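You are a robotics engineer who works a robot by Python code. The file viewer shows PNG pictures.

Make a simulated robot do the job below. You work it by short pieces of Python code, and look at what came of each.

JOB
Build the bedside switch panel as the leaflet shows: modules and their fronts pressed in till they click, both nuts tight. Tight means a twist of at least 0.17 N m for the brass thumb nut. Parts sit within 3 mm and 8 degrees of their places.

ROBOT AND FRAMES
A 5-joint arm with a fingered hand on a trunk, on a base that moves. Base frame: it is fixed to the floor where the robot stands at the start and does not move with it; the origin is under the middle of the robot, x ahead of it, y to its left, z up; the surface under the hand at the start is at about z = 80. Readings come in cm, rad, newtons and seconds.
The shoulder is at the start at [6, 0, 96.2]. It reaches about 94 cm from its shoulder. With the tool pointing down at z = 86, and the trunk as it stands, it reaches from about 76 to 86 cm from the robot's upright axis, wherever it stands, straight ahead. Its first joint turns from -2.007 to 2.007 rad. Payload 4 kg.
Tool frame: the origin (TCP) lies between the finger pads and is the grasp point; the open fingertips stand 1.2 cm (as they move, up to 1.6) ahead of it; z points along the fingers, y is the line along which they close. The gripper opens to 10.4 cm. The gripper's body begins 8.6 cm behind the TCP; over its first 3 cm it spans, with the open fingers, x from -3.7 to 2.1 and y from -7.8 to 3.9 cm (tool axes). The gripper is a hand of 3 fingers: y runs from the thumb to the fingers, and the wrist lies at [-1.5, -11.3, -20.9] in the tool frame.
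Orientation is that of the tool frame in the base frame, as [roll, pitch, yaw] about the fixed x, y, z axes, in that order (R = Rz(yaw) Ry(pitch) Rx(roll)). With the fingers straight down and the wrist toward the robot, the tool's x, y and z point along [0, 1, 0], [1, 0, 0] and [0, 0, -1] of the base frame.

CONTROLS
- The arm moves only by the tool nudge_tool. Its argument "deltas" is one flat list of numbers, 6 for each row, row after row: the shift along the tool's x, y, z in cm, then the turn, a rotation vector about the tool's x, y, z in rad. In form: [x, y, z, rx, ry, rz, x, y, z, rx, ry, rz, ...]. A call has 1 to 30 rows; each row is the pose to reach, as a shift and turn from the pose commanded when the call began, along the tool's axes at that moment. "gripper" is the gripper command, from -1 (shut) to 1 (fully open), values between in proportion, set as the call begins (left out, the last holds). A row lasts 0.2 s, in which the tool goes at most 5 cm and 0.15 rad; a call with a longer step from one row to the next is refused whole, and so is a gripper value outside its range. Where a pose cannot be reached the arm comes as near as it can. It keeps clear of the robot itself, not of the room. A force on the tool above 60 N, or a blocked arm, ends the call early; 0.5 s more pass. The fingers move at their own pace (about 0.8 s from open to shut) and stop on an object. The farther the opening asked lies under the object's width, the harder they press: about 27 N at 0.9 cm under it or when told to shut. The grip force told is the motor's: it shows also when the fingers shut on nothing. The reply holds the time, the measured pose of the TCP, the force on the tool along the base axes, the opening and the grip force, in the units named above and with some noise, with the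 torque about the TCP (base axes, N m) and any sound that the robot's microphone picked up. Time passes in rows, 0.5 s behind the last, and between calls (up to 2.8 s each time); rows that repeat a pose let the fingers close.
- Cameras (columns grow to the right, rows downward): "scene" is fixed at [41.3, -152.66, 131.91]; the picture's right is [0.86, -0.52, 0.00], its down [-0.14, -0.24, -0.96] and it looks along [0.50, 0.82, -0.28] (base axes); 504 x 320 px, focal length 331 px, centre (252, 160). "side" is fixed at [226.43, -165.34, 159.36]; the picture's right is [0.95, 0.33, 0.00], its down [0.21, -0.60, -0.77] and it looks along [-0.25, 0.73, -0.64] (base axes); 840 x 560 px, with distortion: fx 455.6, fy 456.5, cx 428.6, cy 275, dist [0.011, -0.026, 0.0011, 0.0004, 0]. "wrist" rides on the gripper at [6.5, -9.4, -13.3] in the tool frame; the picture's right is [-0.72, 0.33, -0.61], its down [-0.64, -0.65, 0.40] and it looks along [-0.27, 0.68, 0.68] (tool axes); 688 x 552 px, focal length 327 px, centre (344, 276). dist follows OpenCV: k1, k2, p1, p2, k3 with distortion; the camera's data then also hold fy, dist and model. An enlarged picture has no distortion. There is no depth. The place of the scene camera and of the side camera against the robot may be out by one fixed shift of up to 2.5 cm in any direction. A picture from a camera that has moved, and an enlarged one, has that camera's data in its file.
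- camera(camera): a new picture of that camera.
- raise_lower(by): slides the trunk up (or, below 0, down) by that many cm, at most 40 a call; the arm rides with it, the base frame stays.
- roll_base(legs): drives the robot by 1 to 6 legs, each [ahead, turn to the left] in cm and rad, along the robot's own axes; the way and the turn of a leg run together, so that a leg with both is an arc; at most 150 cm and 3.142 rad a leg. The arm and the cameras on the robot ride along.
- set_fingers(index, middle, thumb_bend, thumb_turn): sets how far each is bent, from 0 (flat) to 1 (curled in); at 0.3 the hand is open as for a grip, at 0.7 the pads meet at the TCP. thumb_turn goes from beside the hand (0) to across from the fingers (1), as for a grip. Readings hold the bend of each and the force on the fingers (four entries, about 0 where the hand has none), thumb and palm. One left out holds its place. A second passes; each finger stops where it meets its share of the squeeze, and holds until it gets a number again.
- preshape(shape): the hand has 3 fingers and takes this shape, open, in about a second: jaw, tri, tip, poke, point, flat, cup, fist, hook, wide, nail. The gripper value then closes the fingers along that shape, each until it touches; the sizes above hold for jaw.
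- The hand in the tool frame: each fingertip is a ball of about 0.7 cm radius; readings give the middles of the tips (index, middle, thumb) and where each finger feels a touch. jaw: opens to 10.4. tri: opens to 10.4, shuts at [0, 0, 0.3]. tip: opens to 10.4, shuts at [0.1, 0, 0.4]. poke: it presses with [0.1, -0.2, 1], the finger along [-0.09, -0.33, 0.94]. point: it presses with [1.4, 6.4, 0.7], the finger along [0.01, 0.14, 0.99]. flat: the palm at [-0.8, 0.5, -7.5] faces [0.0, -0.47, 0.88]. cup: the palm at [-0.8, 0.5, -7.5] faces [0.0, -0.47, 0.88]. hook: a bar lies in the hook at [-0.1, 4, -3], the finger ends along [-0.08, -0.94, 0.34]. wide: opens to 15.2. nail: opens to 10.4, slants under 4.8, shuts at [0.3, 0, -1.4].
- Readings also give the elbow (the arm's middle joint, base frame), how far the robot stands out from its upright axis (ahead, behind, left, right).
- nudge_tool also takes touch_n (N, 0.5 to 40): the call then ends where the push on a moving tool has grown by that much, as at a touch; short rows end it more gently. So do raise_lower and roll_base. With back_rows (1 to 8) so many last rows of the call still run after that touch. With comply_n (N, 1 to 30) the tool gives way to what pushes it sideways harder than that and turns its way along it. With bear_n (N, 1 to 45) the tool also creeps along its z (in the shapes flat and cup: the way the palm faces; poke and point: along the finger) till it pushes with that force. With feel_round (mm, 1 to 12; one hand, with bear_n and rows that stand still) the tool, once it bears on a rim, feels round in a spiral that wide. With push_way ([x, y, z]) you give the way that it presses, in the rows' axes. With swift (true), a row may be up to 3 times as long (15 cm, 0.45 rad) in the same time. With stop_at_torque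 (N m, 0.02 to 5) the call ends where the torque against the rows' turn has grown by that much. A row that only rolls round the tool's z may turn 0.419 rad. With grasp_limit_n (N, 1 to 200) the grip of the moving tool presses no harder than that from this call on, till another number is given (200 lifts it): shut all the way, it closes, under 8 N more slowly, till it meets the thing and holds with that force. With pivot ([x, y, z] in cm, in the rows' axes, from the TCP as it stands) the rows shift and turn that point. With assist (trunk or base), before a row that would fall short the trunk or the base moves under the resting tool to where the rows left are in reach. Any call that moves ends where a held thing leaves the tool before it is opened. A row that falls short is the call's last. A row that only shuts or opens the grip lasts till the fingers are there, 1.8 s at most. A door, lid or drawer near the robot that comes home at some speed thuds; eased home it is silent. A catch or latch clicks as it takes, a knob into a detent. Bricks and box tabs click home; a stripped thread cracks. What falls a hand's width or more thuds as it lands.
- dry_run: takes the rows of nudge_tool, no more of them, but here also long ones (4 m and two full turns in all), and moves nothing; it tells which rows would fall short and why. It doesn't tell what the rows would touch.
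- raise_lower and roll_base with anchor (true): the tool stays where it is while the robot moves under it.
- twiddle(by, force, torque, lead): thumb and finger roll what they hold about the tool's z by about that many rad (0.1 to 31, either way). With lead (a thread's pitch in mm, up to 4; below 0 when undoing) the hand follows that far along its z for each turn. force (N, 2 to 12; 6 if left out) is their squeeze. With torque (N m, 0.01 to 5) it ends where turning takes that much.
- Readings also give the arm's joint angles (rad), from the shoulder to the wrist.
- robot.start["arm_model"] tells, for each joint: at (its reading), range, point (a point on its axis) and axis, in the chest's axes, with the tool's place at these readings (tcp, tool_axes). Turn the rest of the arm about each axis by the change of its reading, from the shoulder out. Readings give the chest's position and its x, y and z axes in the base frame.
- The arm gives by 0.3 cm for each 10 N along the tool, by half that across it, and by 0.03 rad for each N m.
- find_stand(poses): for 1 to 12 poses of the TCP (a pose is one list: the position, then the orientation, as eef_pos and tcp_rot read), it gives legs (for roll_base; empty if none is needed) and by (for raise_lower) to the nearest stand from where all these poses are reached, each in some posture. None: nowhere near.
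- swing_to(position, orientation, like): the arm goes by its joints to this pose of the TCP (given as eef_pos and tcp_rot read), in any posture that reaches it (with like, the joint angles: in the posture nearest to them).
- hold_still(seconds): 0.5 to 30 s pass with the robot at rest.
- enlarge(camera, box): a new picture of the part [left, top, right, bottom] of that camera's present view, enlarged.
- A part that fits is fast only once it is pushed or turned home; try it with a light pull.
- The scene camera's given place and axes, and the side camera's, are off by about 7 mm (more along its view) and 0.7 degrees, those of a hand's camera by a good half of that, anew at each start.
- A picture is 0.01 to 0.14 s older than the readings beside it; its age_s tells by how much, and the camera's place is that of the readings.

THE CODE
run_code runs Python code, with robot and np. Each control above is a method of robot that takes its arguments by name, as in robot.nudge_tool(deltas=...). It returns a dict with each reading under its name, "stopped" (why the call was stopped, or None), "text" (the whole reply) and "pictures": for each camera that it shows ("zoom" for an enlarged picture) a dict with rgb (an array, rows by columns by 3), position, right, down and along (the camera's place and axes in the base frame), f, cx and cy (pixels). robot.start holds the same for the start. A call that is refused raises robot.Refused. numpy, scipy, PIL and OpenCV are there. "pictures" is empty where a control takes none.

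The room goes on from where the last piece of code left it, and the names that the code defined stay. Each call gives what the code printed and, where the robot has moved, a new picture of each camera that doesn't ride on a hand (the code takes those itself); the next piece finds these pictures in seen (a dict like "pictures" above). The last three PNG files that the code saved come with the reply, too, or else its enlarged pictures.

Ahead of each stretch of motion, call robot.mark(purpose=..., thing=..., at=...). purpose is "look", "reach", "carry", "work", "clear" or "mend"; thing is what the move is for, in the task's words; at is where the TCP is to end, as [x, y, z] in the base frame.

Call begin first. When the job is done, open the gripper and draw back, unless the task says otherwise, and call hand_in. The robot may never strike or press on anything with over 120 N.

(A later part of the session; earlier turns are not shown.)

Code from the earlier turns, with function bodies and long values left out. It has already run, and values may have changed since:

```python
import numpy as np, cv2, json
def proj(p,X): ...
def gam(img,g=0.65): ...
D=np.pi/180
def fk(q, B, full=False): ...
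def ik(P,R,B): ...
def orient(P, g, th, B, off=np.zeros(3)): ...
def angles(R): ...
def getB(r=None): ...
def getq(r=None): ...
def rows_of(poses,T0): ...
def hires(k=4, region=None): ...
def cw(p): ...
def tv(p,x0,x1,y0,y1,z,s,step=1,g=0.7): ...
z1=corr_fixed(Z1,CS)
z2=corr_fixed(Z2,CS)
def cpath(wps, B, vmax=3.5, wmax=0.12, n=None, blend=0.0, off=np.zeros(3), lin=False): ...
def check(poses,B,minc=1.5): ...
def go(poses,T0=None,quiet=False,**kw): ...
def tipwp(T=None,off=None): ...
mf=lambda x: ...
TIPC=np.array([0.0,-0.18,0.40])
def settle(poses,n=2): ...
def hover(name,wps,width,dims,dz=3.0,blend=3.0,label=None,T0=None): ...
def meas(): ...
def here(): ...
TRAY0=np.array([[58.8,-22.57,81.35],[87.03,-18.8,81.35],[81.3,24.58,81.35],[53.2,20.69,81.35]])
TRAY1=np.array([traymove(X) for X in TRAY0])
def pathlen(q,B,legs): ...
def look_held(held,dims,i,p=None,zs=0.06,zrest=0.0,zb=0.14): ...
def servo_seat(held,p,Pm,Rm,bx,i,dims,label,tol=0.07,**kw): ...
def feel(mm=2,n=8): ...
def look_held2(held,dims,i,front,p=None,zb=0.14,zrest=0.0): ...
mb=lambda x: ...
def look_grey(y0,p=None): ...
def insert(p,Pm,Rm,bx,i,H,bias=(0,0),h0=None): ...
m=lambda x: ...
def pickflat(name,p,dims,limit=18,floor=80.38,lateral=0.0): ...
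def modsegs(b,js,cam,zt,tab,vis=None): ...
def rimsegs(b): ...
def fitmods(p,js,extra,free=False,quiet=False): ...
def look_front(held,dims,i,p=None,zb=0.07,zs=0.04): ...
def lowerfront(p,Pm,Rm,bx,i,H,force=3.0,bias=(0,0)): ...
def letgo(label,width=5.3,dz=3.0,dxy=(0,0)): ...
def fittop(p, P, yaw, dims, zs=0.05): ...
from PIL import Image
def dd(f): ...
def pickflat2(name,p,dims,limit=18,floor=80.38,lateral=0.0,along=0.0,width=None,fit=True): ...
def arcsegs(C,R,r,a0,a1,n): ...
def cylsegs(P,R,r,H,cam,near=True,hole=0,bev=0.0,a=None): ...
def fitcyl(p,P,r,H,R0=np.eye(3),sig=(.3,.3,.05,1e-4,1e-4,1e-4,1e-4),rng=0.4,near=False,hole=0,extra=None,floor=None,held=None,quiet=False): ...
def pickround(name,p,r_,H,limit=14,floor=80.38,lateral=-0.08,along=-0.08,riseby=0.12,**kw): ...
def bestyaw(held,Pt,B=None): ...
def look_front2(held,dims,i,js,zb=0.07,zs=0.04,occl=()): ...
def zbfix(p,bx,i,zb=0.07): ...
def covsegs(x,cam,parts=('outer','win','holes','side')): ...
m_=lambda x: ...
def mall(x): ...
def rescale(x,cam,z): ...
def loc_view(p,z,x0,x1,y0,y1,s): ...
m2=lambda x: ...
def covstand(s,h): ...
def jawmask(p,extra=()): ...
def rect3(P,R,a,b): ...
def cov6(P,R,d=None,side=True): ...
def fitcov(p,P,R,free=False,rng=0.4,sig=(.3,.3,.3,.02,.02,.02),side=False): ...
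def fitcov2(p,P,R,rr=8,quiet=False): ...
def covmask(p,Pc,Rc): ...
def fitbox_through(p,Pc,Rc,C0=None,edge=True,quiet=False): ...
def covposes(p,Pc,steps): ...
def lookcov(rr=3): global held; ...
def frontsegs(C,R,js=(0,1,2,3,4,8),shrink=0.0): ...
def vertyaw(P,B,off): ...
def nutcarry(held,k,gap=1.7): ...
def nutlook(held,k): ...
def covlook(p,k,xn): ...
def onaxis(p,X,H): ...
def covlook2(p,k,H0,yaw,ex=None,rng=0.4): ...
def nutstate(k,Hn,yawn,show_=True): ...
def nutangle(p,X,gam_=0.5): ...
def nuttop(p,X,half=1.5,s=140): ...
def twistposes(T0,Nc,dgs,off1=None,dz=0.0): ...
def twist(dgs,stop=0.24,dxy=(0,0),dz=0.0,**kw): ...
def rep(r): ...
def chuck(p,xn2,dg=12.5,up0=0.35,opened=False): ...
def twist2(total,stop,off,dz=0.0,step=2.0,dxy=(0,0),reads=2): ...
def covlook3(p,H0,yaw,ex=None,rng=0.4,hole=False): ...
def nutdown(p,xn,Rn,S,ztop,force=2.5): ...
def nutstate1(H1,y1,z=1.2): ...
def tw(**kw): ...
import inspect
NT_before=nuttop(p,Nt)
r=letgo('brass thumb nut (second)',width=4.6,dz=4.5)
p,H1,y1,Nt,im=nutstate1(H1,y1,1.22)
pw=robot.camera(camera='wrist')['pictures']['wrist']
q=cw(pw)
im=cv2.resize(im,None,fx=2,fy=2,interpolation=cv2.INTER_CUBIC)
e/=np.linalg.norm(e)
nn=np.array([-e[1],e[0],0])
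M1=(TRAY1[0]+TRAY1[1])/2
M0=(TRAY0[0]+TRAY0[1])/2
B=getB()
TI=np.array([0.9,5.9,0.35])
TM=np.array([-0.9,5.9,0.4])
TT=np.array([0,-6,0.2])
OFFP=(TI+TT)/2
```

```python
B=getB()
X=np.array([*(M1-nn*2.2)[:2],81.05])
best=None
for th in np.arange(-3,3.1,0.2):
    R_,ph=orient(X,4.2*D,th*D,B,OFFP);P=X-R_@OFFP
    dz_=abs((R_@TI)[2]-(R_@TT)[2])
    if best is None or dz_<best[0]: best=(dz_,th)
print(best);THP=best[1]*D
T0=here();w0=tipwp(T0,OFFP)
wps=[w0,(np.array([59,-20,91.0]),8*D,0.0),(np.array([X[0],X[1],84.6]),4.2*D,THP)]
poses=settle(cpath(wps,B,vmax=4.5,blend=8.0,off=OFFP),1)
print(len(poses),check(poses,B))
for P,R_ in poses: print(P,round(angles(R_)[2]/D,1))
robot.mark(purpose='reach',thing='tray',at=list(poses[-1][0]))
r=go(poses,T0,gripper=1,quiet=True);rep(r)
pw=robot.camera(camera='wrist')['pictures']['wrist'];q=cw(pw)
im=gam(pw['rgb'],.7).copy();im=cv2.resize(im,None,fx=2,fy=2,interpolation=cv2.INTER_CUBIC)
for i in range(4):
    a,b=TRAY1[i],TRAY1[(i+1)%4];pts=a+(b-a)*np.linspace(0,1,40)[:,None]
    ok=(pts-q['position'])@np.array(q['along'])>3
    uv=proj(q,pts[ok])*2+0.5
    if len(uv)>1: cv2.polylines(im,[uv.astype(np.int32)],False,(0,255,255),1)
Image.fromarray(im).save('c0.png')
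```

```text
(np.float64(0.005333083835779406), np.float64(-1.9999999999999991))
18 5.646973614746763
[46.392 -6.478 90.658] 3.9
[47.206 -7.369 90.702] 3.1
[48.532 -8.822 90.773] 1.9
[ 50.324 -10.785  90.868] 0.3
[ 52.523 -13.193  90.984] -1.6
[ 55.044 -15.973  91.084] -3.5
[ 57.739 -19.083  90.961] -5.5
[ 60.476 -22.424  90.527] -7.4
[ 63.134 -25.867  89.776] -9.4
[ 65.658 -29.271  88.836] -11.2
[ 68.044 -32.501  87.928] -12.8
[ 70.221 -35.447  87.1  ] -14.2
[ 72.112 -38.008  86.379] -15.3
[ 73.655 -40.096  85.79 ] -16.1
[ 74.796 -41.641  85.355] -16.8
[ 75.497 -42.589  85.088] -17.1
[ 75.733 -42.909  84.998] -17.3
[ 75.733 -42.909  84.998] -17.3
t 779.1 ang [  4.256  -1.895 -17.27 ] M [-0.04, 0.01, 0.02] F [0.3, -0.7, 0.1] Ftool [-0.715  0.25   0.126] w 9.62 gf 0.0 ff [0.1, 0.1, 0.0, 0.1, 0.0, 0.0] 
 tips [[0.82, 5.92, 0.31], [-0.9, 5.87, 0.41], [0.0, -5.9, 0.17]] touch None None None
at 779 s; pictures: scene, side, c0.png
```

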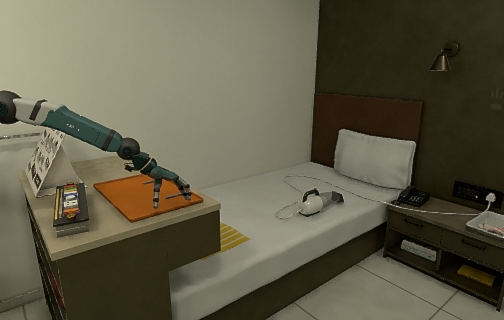

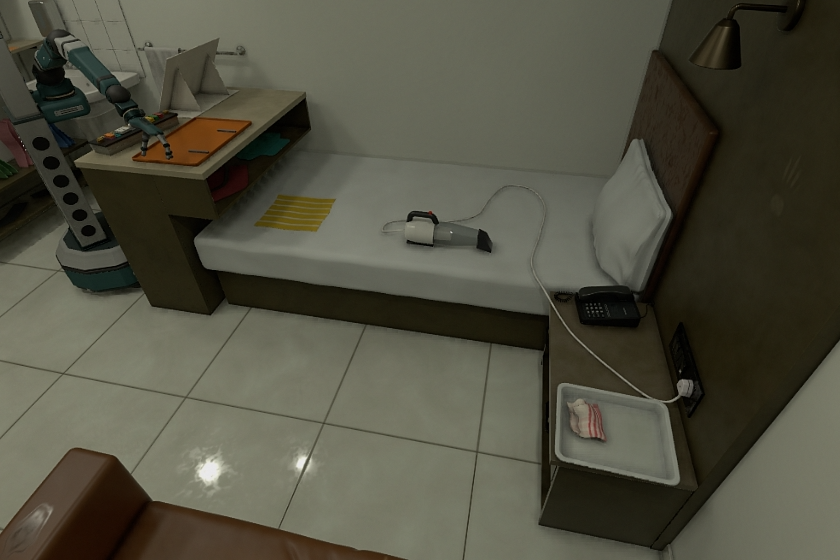

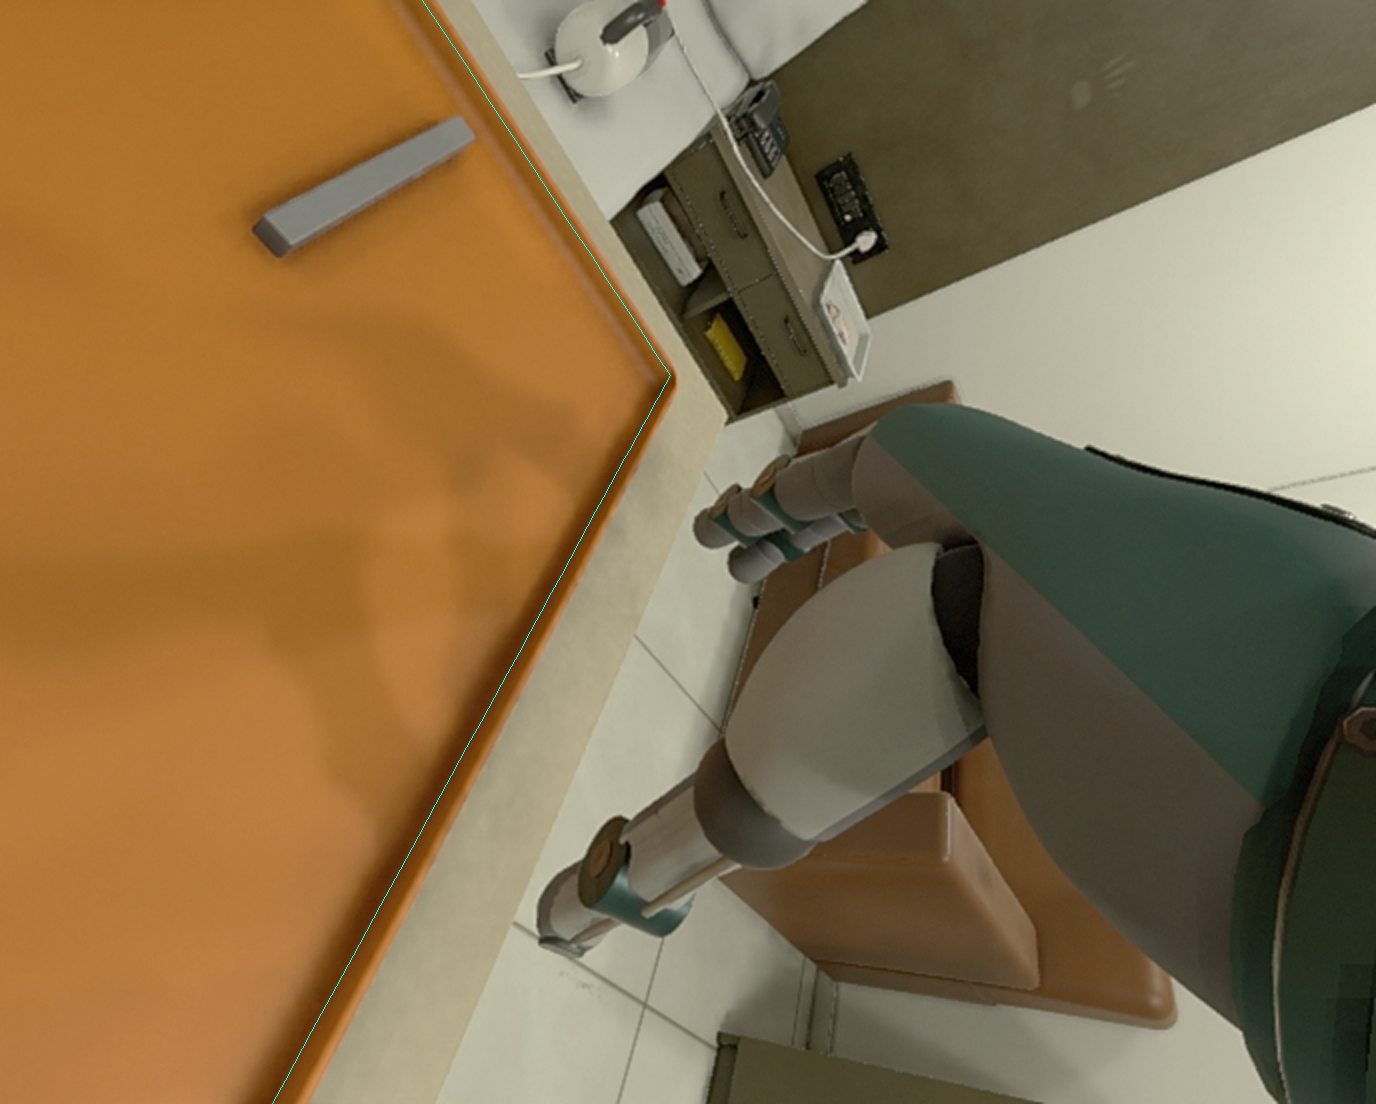

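```python
B=getB();T0=here();w0=tipwp(T0,OFFP)
Xa=np.array([*(M1-nn*2.0)[:2],81.05])
poses=settle(cpath([w0,(Xa,4.2*D,THP)],B,vmax=1.0,off=OFFP),1)
print(len(poses),check(poses,B))
robot.mark(purpose='reach',thing='tray',at=list(poses[-1][0]))
r=go(poses,T0,touch_n=3,quiet=True);rep(r);print(meas()[0])
pw=robot.camera(camera='wrist')['pictures']['wrist']
Image.fromarray(cv2.resize(gam(pw['rgb'],.7),None,fx=1.6,fy=1.6,interpolation=cv2.INTER_CUBIC)).save('c0.png')
P,R_=meas();print([P+R_@np.array(t) for t in r['fingertips']])
if not r['stopped']:
    T0=here();w0=tipwp(T0,OFFP)
    Xb=np.array([*(M0-nn*1.15)[:2],81.05])
    poses=settle(cpath([w0,(Xb,3.6*D,-1.1*D)],B,vmax=1.3,off=OFFP),1)
    print(len(poses),check(poses,B))
    robot.mark(purpose='work',thing='tray (back to its place)',at=list(poses[-1][0]))
    r=go(poses,T0,quiet=True);rep(r)
    pw=robot.camera(camera='wrist')['pictures']['wrist'];q=cw(pw)
    im=gam(pw['rgb'],.7).copy();im=cv2.resize(im,None,fx=2,fy=2,interpolation=cv2.INTER_CUBIC)
    for i in range(4):
        a,b=TRAY0[i],TRAY0[(i+1)%4];pts=a+(b-a)*np.linspace(0,1,40)[:,None]
        ok=(pts-q['position'])@np.array(q['along'])>3
        uv=proj(q,pts[ok])*2+0.5
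        if len(uv)>1: cv2.polylines(im,[uv.astype(np.int32)],False,(0,255,255),1)
    Image.fromarray(im).save('c1.png')
```

```text
7 30.916141112652916
t 783.5 ang [  4.315  -1.956 -17.207] M [0.02, 0.01, 0.01] F [-1.3, 0.4, 0.4] Ftool [ 0.343 -1.252 -0.57 ] w 9.62 gf 0.0 ff [0.0, 0.0, 0.0, 0.1, 0.0, 0.0] 
 tips [[0.82, 5.92, 0.31], [-0.9, 5.87, 0.41], [0.0, -5.9, 0.17]] touch None None None
[ 75.534 -42.664  81.572]
[array([ 81.4  , -41.528,  81.243]), array([ 81.462, -43.2  ,  81.654]), array([ 69.664, -43.157,  81.216])]
26 19.91874071700498
t 790.3 ang [ 3.44  -1.15  -3.991] M [0.0, 0.01, -0.01] F [-0.4, -1.1, 0.0] Ftool [-1.072 -0.465  0.065] w 9.15 gf 0.1 ff [0.4, 0.0, 0.0, 0.0, 0.3, 0.0] 
 tips [[0.92, 5.86, 0.36], [-0.9, 5.87, 0.41], [0.08, -5.39, 0.15]] touch [[1.47, 5.62, -0.35], None, [0.88, -5.51, -0.56]] None None
at 791 s; pictures: scene, side, c0.png, c1.png
```

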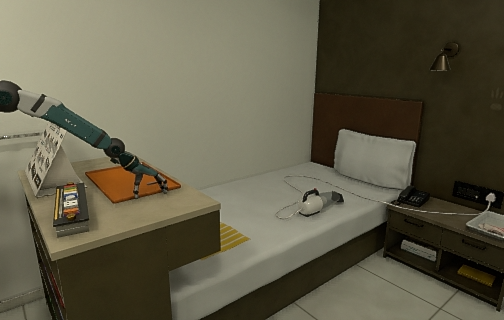

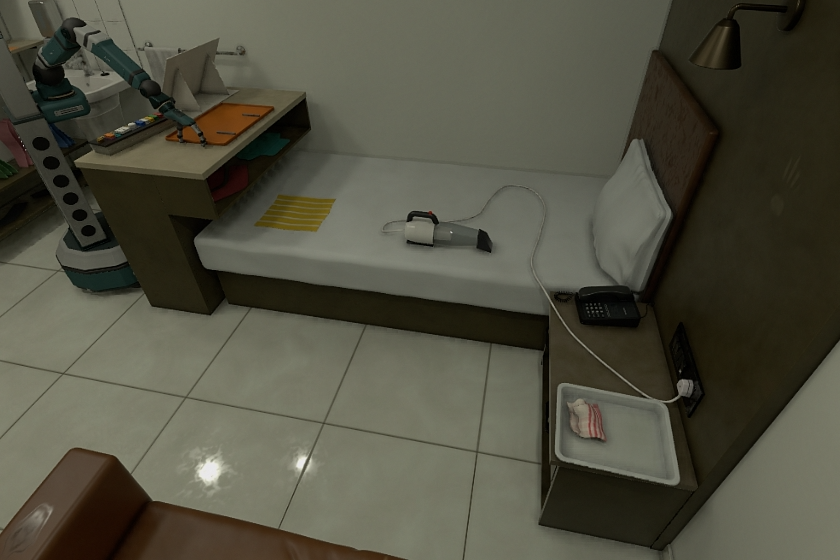

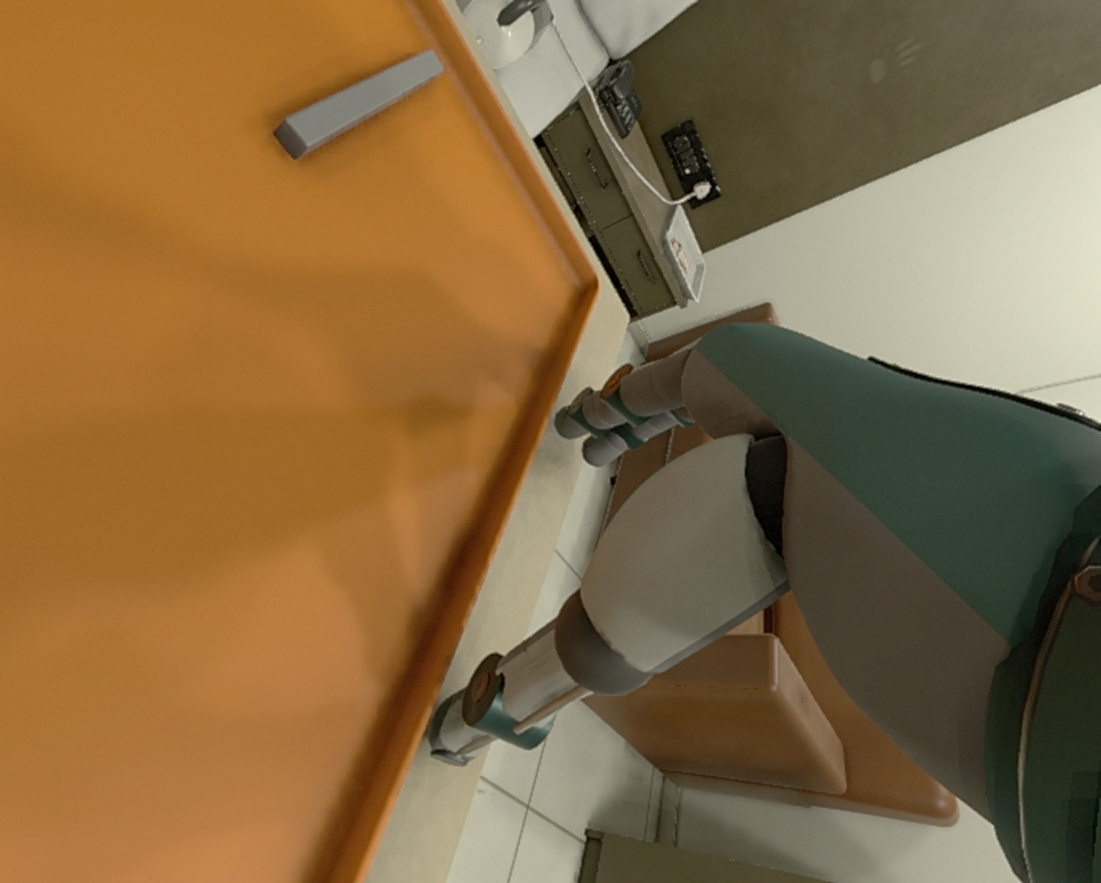

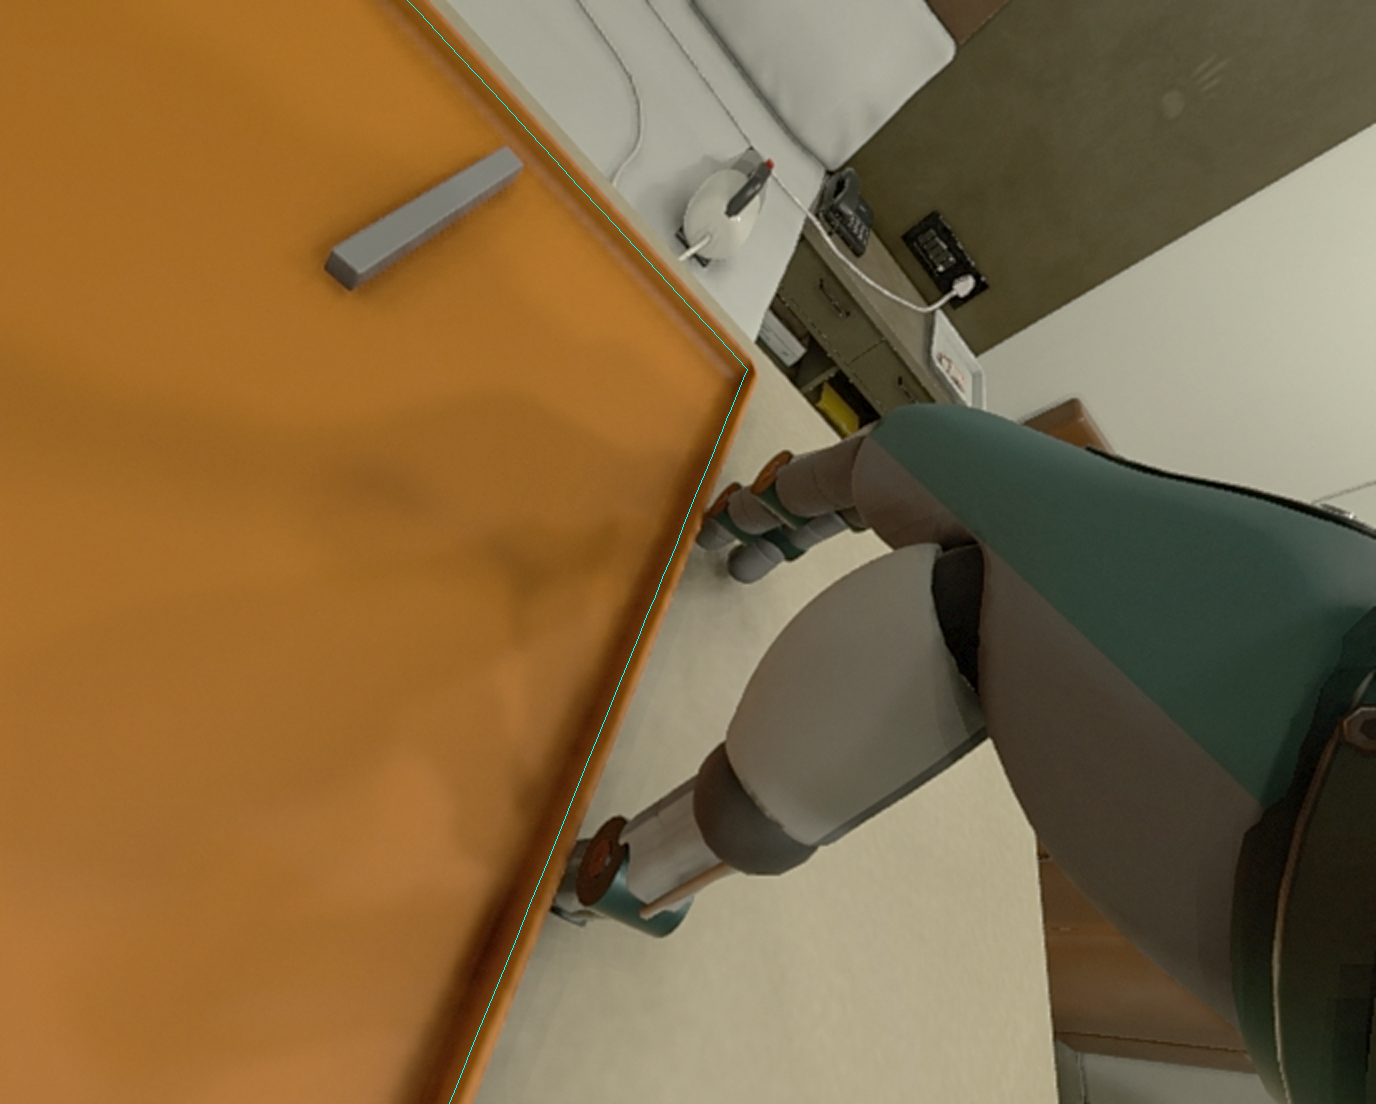

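```python
B=getB();T0=here();w0=tipwp(T0,OFFP)
Xe=np.array([38,-36,103.0]);ge=vertyaw(Xe,B,OFFP)
wps=[w0,(w0[0]-nn*2.5+[0,0,4.0],w0[1],w0[2]),(np.array([64,-28,97.0]),-4*D,0.0),(Xe,ge,0.0)]
poses=settle(cpath(wps,B,vmax=4.3,blend=4.0,off=OFFP),1)
print(len(poses),check(poses,B),ge/D)
for P,R_ in poses: print(P,np.round(np.array(angles(R_))/D,1))
d=robot.dry_run(deltas=rows_of(poses,T0));print(d['text'][:600])
```

```text
20 19.651693734250703 -25.861497825557517
[ 73.377 -22.424  81.581] [ 3.4 -1.2 -4.1]
[ 73.454 -22.951  82.439] [ 3.4 -1.2 -4.4]
[ 73.469 -23.786  83.858] [ 3.4 -1.1 -4.9]
[ 72.896 -24.723  85.792] [ 2.8 -1.1 -5.1]
[ 71.517 -25.548  88.003] [ 1.8 -0.9 -4.8]
[ 69.584 -26.3    90.41 ] [ 0.3 -0.7 -4.3]
[ 67.421 -27.132  93.088] [-1.4 -0.4 -3.7]
[ 64.966 -28.052  95.828] [-3.3 -0.1 -3.1]
[ 61.754 -29.127  97.717] [-5.9 -0.  -2.3]
[ 58.125 -30.248  98.637] [-8.9 -0.  -1.4]
[ 54.524 -31.35   99.456] [-11.9  -0.   -0.6]
[ 51.07  -32.405 100.244] [-14.8  -0.   -0. ]
[ 47.86  -33.385 100.977] [-17.5  -0.    0.3]
[ 44.979 -34.262 101.636] [-19.9  -0.    0.5]
[ 42.507 -35.013 102.203] [-22.   -0.    0.4]
[ 40.511 -35.619 102.662] [-23.6  -0.    0.3]
[ 39.046 -36.064 102.999] [-24.9  -0.    0.2]
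[ 38.15  -36.335 103.205] [-25.6  -0.    0.1]
[ 37.849 -36.427 103.275] [-25.9  -0.    0. ]
[ 37.849 -36.427 103.275] [-25.9  -0.    0. ]
every row is in reach
fingertips at the last pose, as now bent (base frame): [[43.5, -38.2, 103.0], [42.7, -39.8, 102.9], [32.5, -33.8, 103.2]]
at 793 s; pictures: scene, side
```

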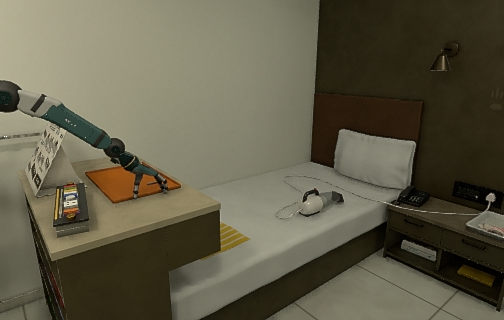

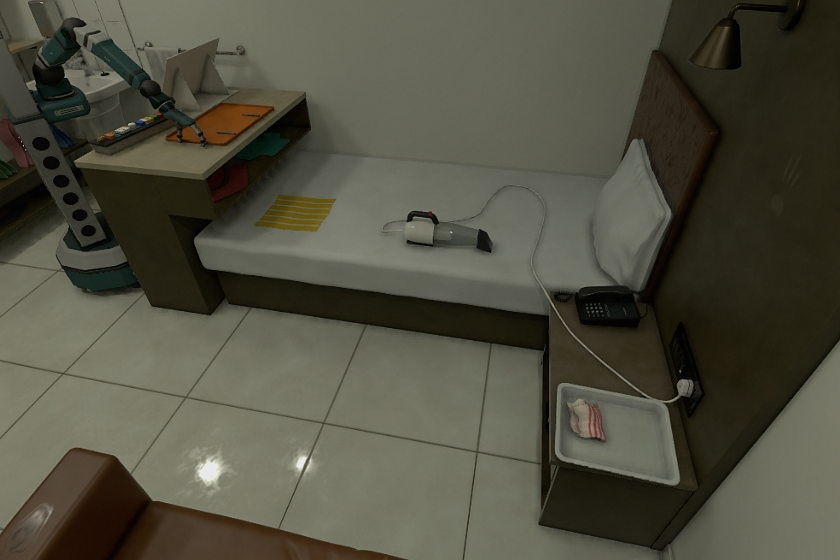

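```python
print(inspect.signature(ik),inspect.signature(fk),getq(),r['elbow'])
CP=np.array([6.5,-9.4,-13.3]);CR=np.array([-0.72,0.33,-0.61]);CD=np.array([-0.64,-0.65,0.40]);CA=np.array([-0.27,0.68,0.68])
pts=np.array([[46.3,-6.1,85.8],[45.2,-23.2,85.5],[44.2,-40.2,85.8]])
for Xe in ([38,-36,103],[40,-40,105],[36,-42,102],[42,-44,106],[42,-36,106],[34,-38,100]):
    Xe=np.array(Xe,float);ge=vertyaw(Xe,B,OFFP)
    for dg in (0,10):
        R_,ph=orient(Xe,ge+dg*D,0,B,OFFP);P=Xe-R_@OFFP
        l=(pts-P)@R_-CP;uv=np.c_[344+327*(l@CR)/(l@CA),276+327*(l@CD)/(l@CA)]
        q_=ik(P,R_,B) if len(inspect.signature(ik).parameters)>=3 else None
        print(Xe,dg,np.round(uv).tolist(),q_)
```

```text
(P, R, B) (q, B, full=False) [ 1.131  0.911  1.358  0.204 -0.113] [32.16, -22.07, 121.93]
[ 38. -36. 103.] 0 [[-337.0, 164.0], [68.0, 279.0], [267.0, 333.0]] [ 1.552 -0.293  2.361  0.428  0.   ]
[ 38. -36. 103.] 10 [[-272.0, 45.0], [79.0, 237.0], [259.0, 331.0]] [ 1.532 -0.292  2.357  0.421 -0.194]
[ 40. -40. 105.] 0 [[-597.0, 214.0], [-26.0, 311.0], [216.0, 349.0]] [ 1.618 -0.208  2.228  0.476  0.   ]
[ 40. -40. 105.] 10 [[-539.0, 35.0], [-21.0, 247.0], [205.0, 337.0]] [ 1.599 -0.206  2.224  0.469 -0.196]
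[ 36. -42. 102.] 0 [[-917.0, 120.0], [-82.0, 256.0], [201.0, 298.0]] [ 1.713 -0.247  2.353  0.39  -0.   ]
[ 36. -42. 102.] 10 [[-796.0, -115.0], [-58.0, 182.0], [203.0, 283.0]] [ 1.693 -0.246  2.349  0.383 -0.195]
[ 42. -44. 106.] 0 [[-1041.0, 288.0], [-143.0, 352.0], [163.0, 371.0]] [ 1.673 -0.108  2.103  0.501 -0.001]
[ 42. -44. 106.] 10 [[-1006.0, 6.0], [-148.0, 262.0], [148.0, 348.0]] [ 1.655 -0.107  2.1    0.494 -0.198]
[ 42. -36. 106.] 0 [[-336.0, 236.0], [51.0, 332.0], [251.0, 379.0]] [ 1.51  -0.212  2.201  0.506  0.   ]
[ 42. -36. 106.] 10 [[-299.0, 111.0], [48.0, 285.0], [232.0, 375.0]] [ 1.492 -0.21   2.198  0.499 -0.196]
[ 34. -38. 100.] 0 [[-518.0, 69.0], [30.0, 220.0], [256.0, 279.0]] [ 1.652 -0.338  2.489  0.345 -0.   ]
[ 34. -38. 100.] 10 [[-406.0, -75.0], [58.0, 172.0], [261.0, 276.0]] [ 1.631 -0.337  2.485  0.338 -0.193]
at 793 s; pictures: none, as the robot has not moved
```

```python
B=getB();T0=here();w0=tipwp(T0,OFFP)
Xe=np.array([38,-22.5,104.0]);ge=vertyaw(Xe,B,OFFP)
wps=[w0,(w0[0]-nn*2.5+[0,0,4.0],w0[1],w0[2]),(np.array([64,-24,97.0]),0*D,0.0),(Xe,ge,0.0)]
poses=settle(cpath(wps,B,vmax=4.3,blend=4.0,off=OFFP),1)
P,R_=poses[-1];l=(pts-P)@R_-CP;print(np.c_[344+327*(l@CR)/(l@CA),276+327*(l@CD)/(l@CA)],ik(P,R_,B),check(poses,B),len(poses))
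robot.mark(purpose='clear',thing='tray and finished switch panel',at=list(poses[-1][0]))
r=go(poses,T0,gripper=1,quiet=True);rep(r);print(r['elbow'],meas()[0])
p=hires(3)
Image.fromarray(cv2.resize(gam(p['rgb'],.7),None,fx=0.68,fy=0.68,interpolation=cv2.INTER_AREA)).save('c0.png')
z1=robot.enlarge(camera='scene',box=[20,140,230,260])['pictures']['zoom']['rgb'];z2=robot.enlarge(camera='side',box=[75,70,315,190])['pictures']['zoom']['rgb']
Image.fromarray(z1).save('c1.png');Image.fromarray(z2).save('c2.png')
```

```text
Traceback (most recent call last):
  File "code239", line 5, in <module>
    P,R_=poses[-1];l=(pts-P)@R_-CP;print(np.c_[344+327*(l@CR)/(l@CA),276+327*(l@CD)/(l@CA)],ik(P,R_,B),check(poses,B),len(poses))
                                                                                                       ~~~~~^^^^^^^^^
AssertionError: ('range', [array([ 1.192, -0.349,  2.386,  0.458, -0.004])])
at 795 s; pictures: none, as the robot has not moved
```

```python
B=getB();T0=here();w0=tipwp(T0,OFFP)
Xe=np.array([42,-22.5,106.0]);ge=vertyaw(Xe,B,OFFP)
wps=[w0,(w0[0]-nn*2.5+[0,0,4.0],w0[1],w0[2]),(np.array([64,-24,97.0]),0*D,0.0),(Xe,ge,0.0)]
poses=settle(cpath(wps,B,vmax=4.3,blend=4.0,off=OFFP),1)
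P,R_=poses[-1];l=(pts-P)@R_-CP;print(np.c_[344+327*(l@CR)/(l@CA),276+327*(l@CD)/(l@CA)],ik(P,R_,B),check(poses,B),len(poses))
robot.mark(purpose='clear',thing='tray and finished switch panel',at=list(poses[-1][0]))
r=go(poses,T0,gripper=1,quiet=True);rep(r);print(r['elbow'],meas()[0])
p=hires(3)
Image.fromarray(cv2.resize(gam(p['rgb'],.7),None,fx=0.68,fy=0.68,interpolation=cv2.INTER_AREA)).save('c0.png')
z1=robot.enlarge(camera='scene',box=[20,140,230,260])['pictures']['zoom']['rgb'];z2=robot.enlarge(camera='side',box=[75,70,315,190])['pictures']['zoom']['rgb']
Image.fromarray(z1).save('c1.png');Image.fromarray(z2).save('c2.png')
```

```text
[[ 65.379 261.238]
 [227.162 369.625]
 [349.254 448.126]] [ 1.184 -0.295  2.273  0.518 -0.   ] 16.35030344306996 17
t 800.7 ang [-4.611 -0.101 -0.076] M [0.01, -0.01, 0.01] F [-0.4, 0.0, -0.9] Ftool [-0.031 -0.4    0.899] w 9.51 gf 0.0 ff [0.0, 0.0, 0.0, 0.1, 0.0, 0.0] 
 tips [[0.88, 5.91, 0.23], [-0.9, 5.87, 0.41], [0.0, -5.9, 0.15]] touch None None None
[-3.74, -20.53, 137.75] [ 41.824 -22.888 106.499]
at 804 s; pictures: scene, side, c0.png, c1.png, c2.png
```

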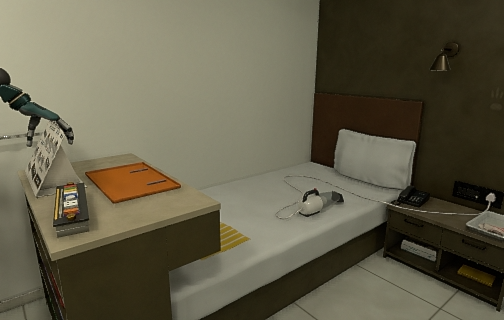

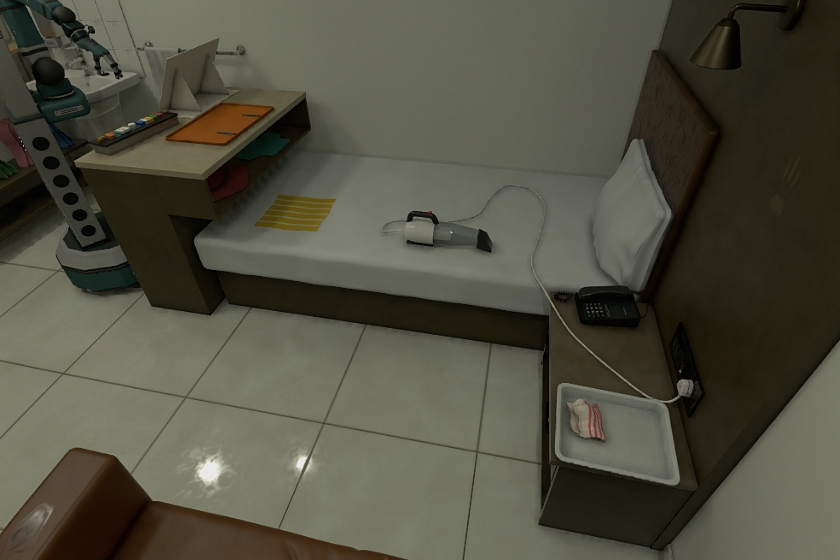

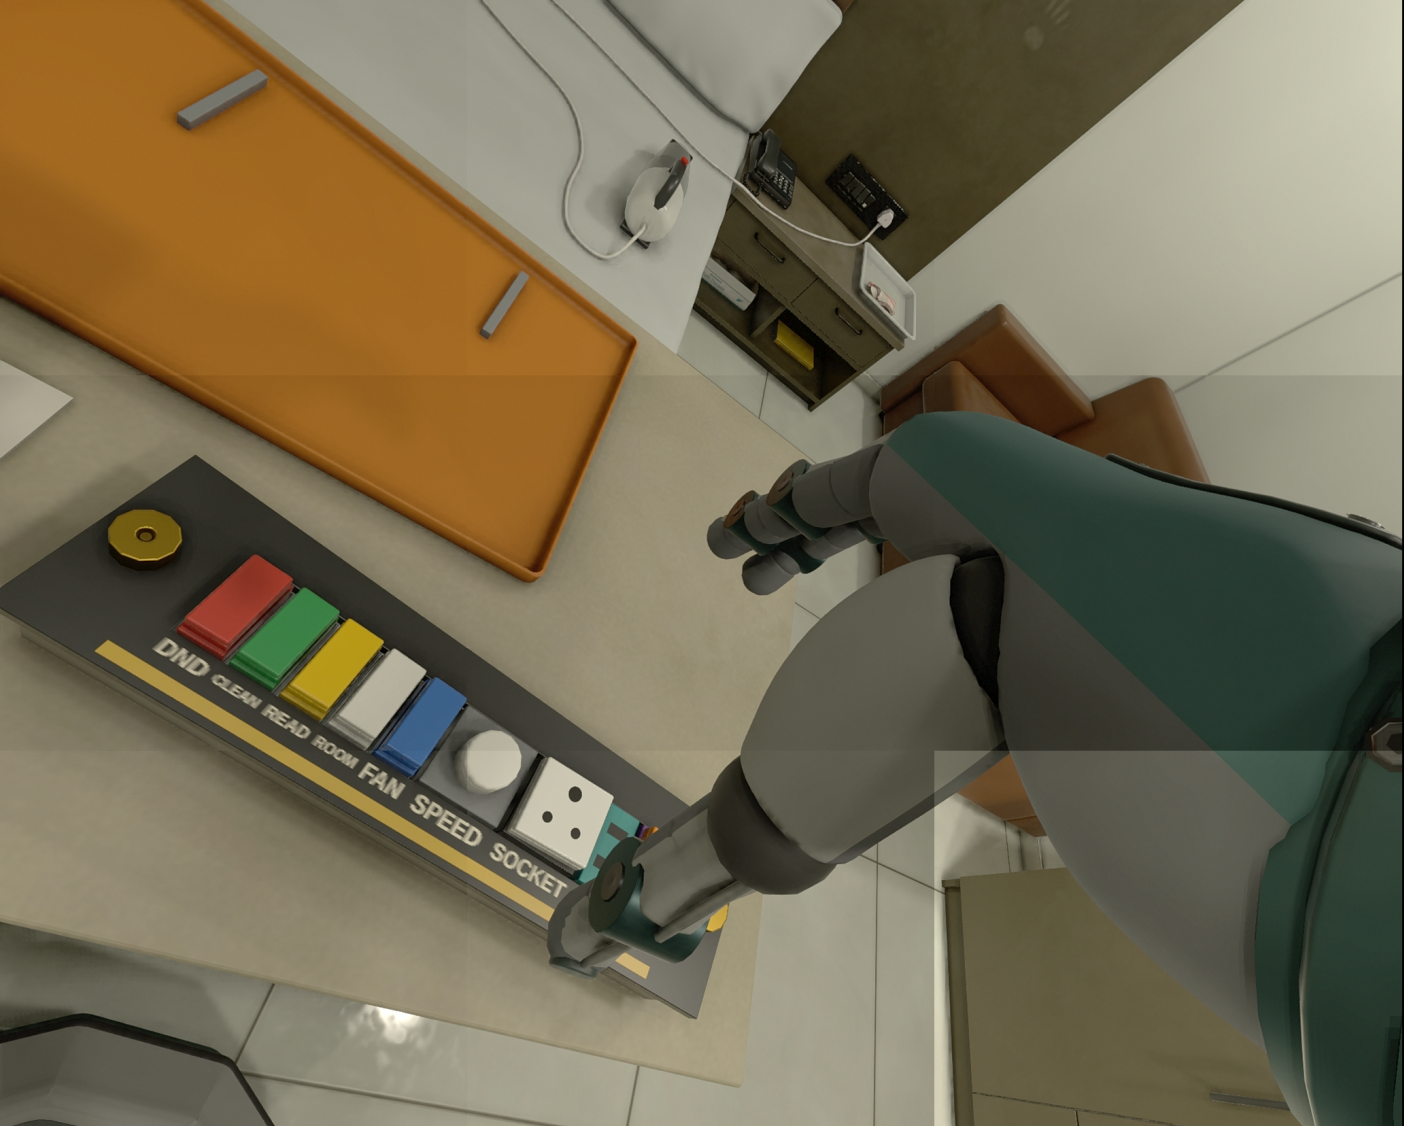

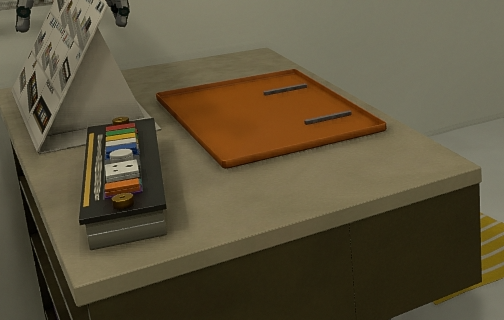

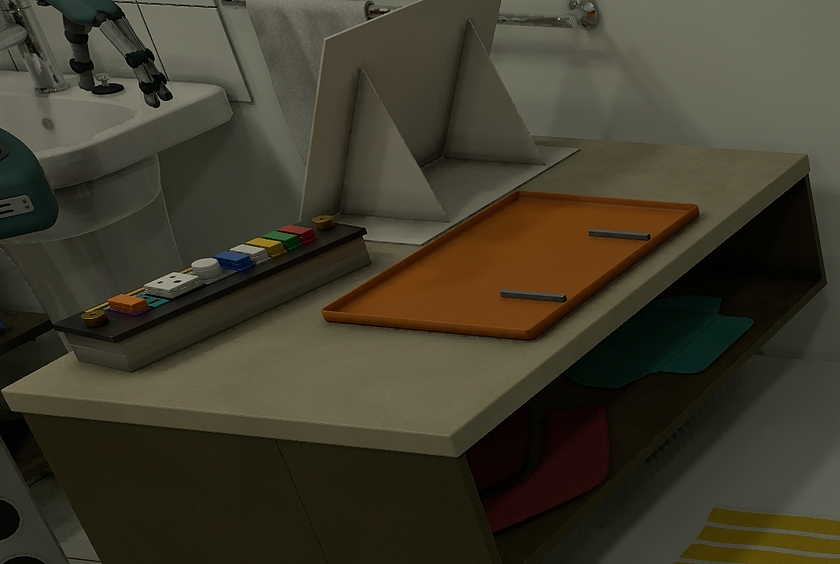

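```python
rows=[]
for cam,box in (('scene',[0,100,240,260]),('side',[60,25,330,205])):
    a=robot.start['pictures'][cam]['rgb'];b=robot.camera(camera=cam)['pictures'][cam]['rgb']
    f=lambda im:cv2.resize(gam(im[box[1]:box[3],box[0]:box[2]],.7),(690,460),interpolation=cv2.INTER_CUBIC)
    rows.append(np.hstack([f(a),f(b)]))
Image.fromarray(np.vstack(rows)).save('c0.png')
a=robot.start['pictures']['side']['rgb'].astype(float);b=robot.camera(camera='side')['pictures']['side']['rgb'].astype(float)
b*=a.mean()/b.mean()
Image.fromarray(np.clip(np.abs(cv2.GaussianBlur(a-b,(0,0),0.8))*6,0,255).astype(np.uint8)).save('c1.png')
z=robot.enlarge(camera='scene',box=[15,112,95,202])['pictures']['zoom']['rgb'];Image.fromarray(cv2.resize(gam(z,.7),None,fx=2,fy=2,interpolation=cv2.INTER_CUBIC)).save('c2.png')
import glob;print(sorted(glob.glob('*.png')))
```

```text
['a.png', 'b.png', 'c.png', 'c0.png', 'c1.png', 'c2.png', 'leaf.png', 'w.png', 'w0.png', 'z0.png', 'z1.png', 'z2.png']
at 807 s; pictures: c0.png, c1.png, c2.png
```

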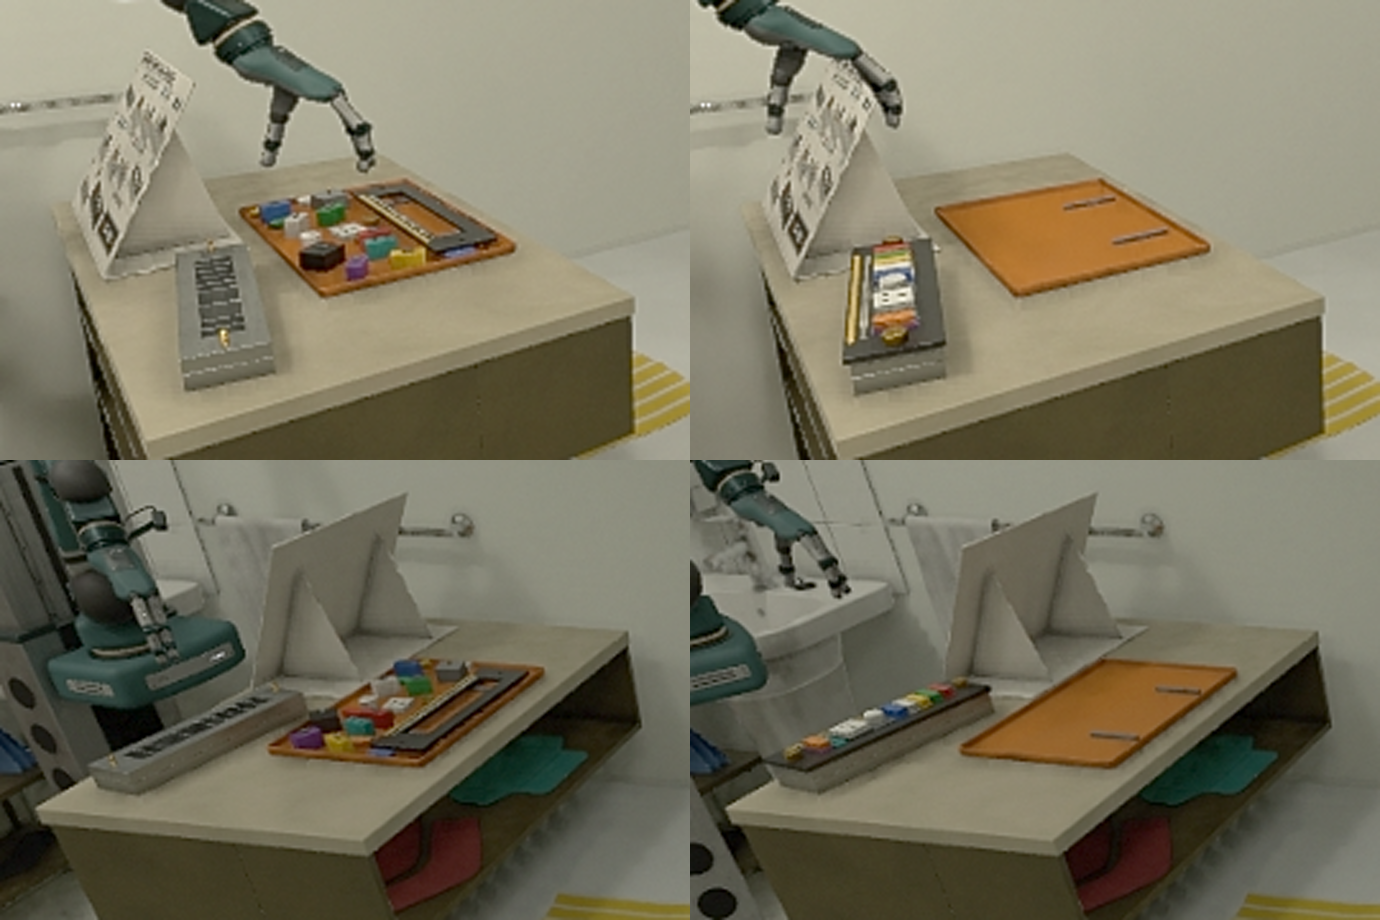

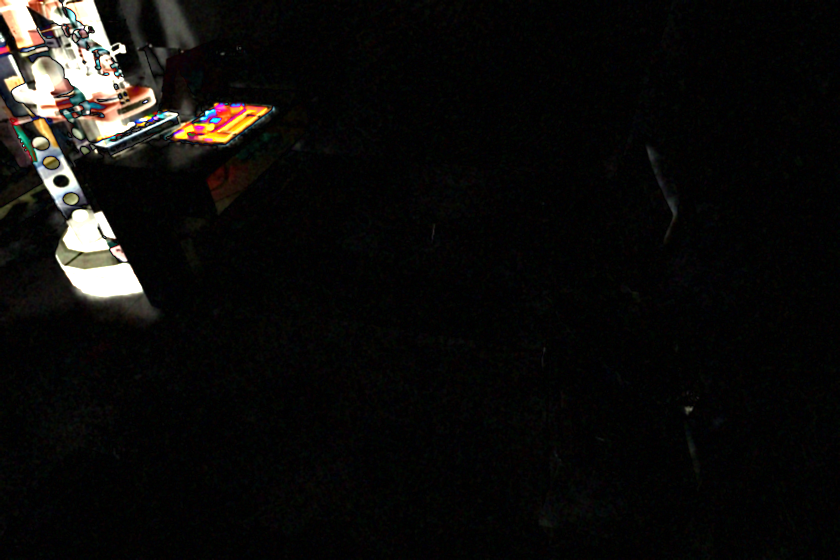

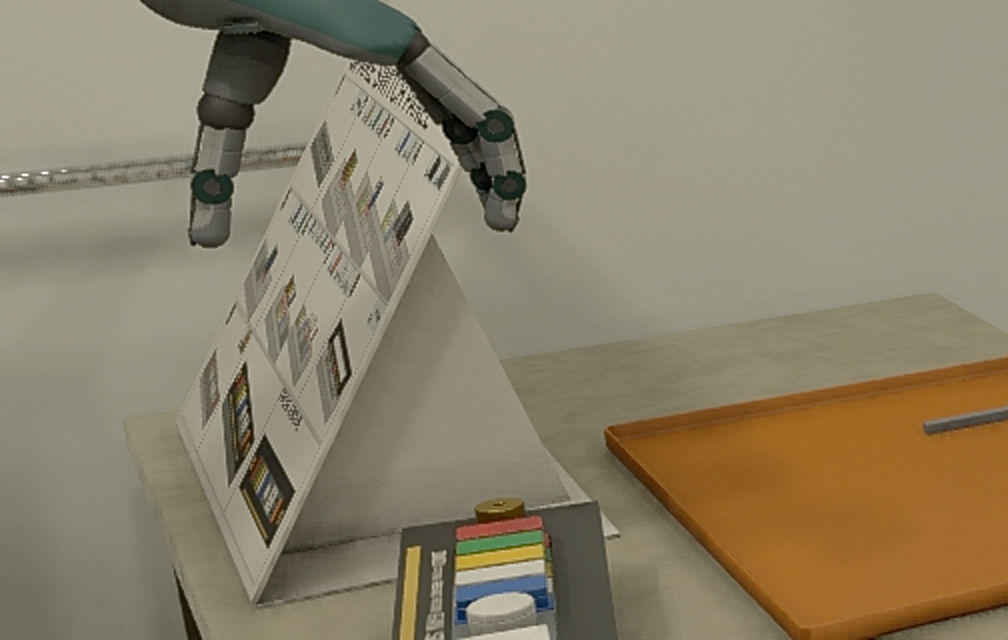

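```python
L=Image.open('leaf.png');print(L.size);L.thumbnail((1400,1400));L.save('c0.png')
im=tv(p,38,53,-45,-1,85.3,30)
im=im if isinstance(im,np.ndarray) else np.array(im)
Image.fromarray(im).save('c1.png')
```

```text
(1260, 900)
at 807 s; pictures: c0.png, c1.png
```

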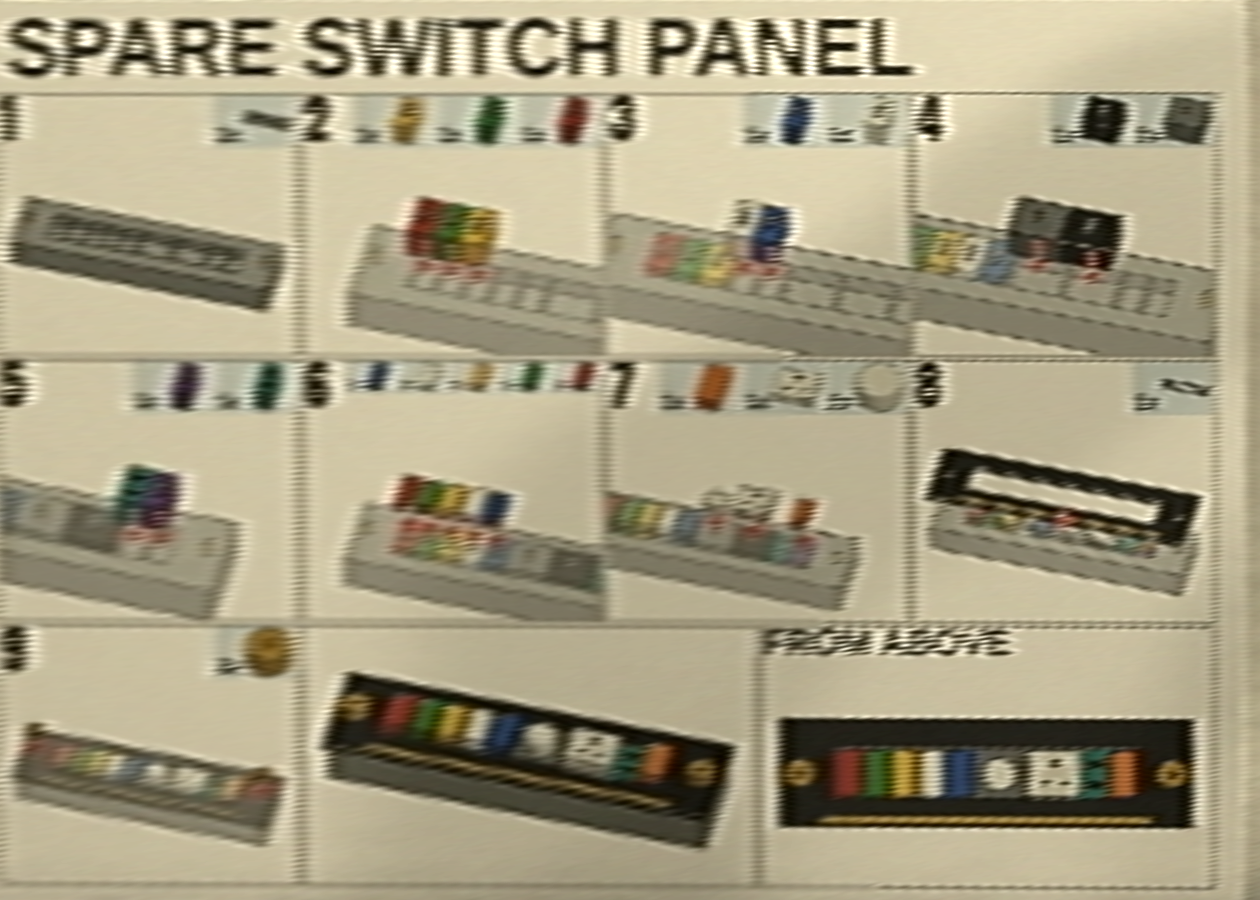

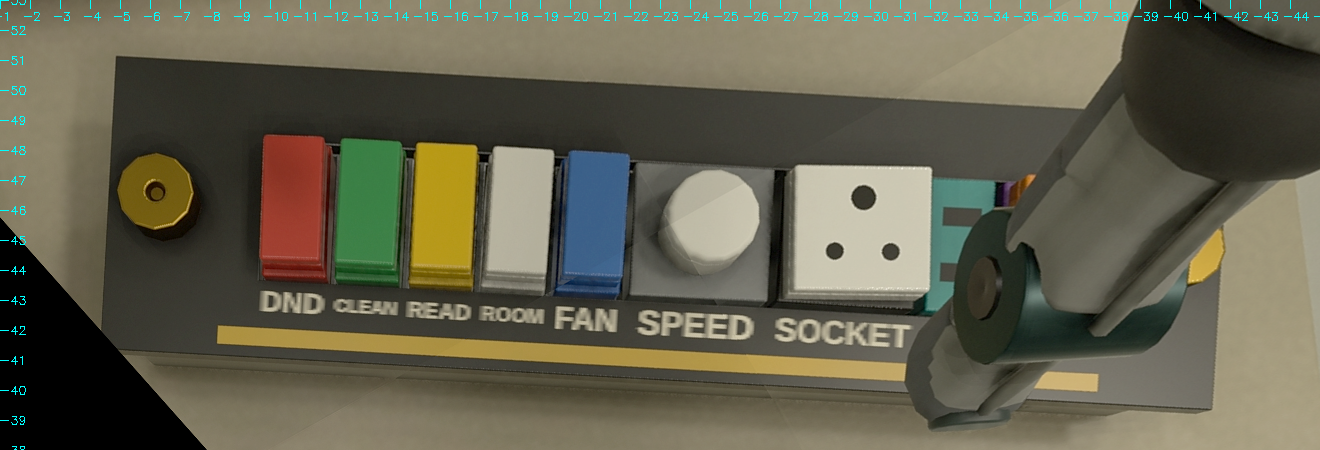

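Request:
hand_in()

```text
Handed in.
```

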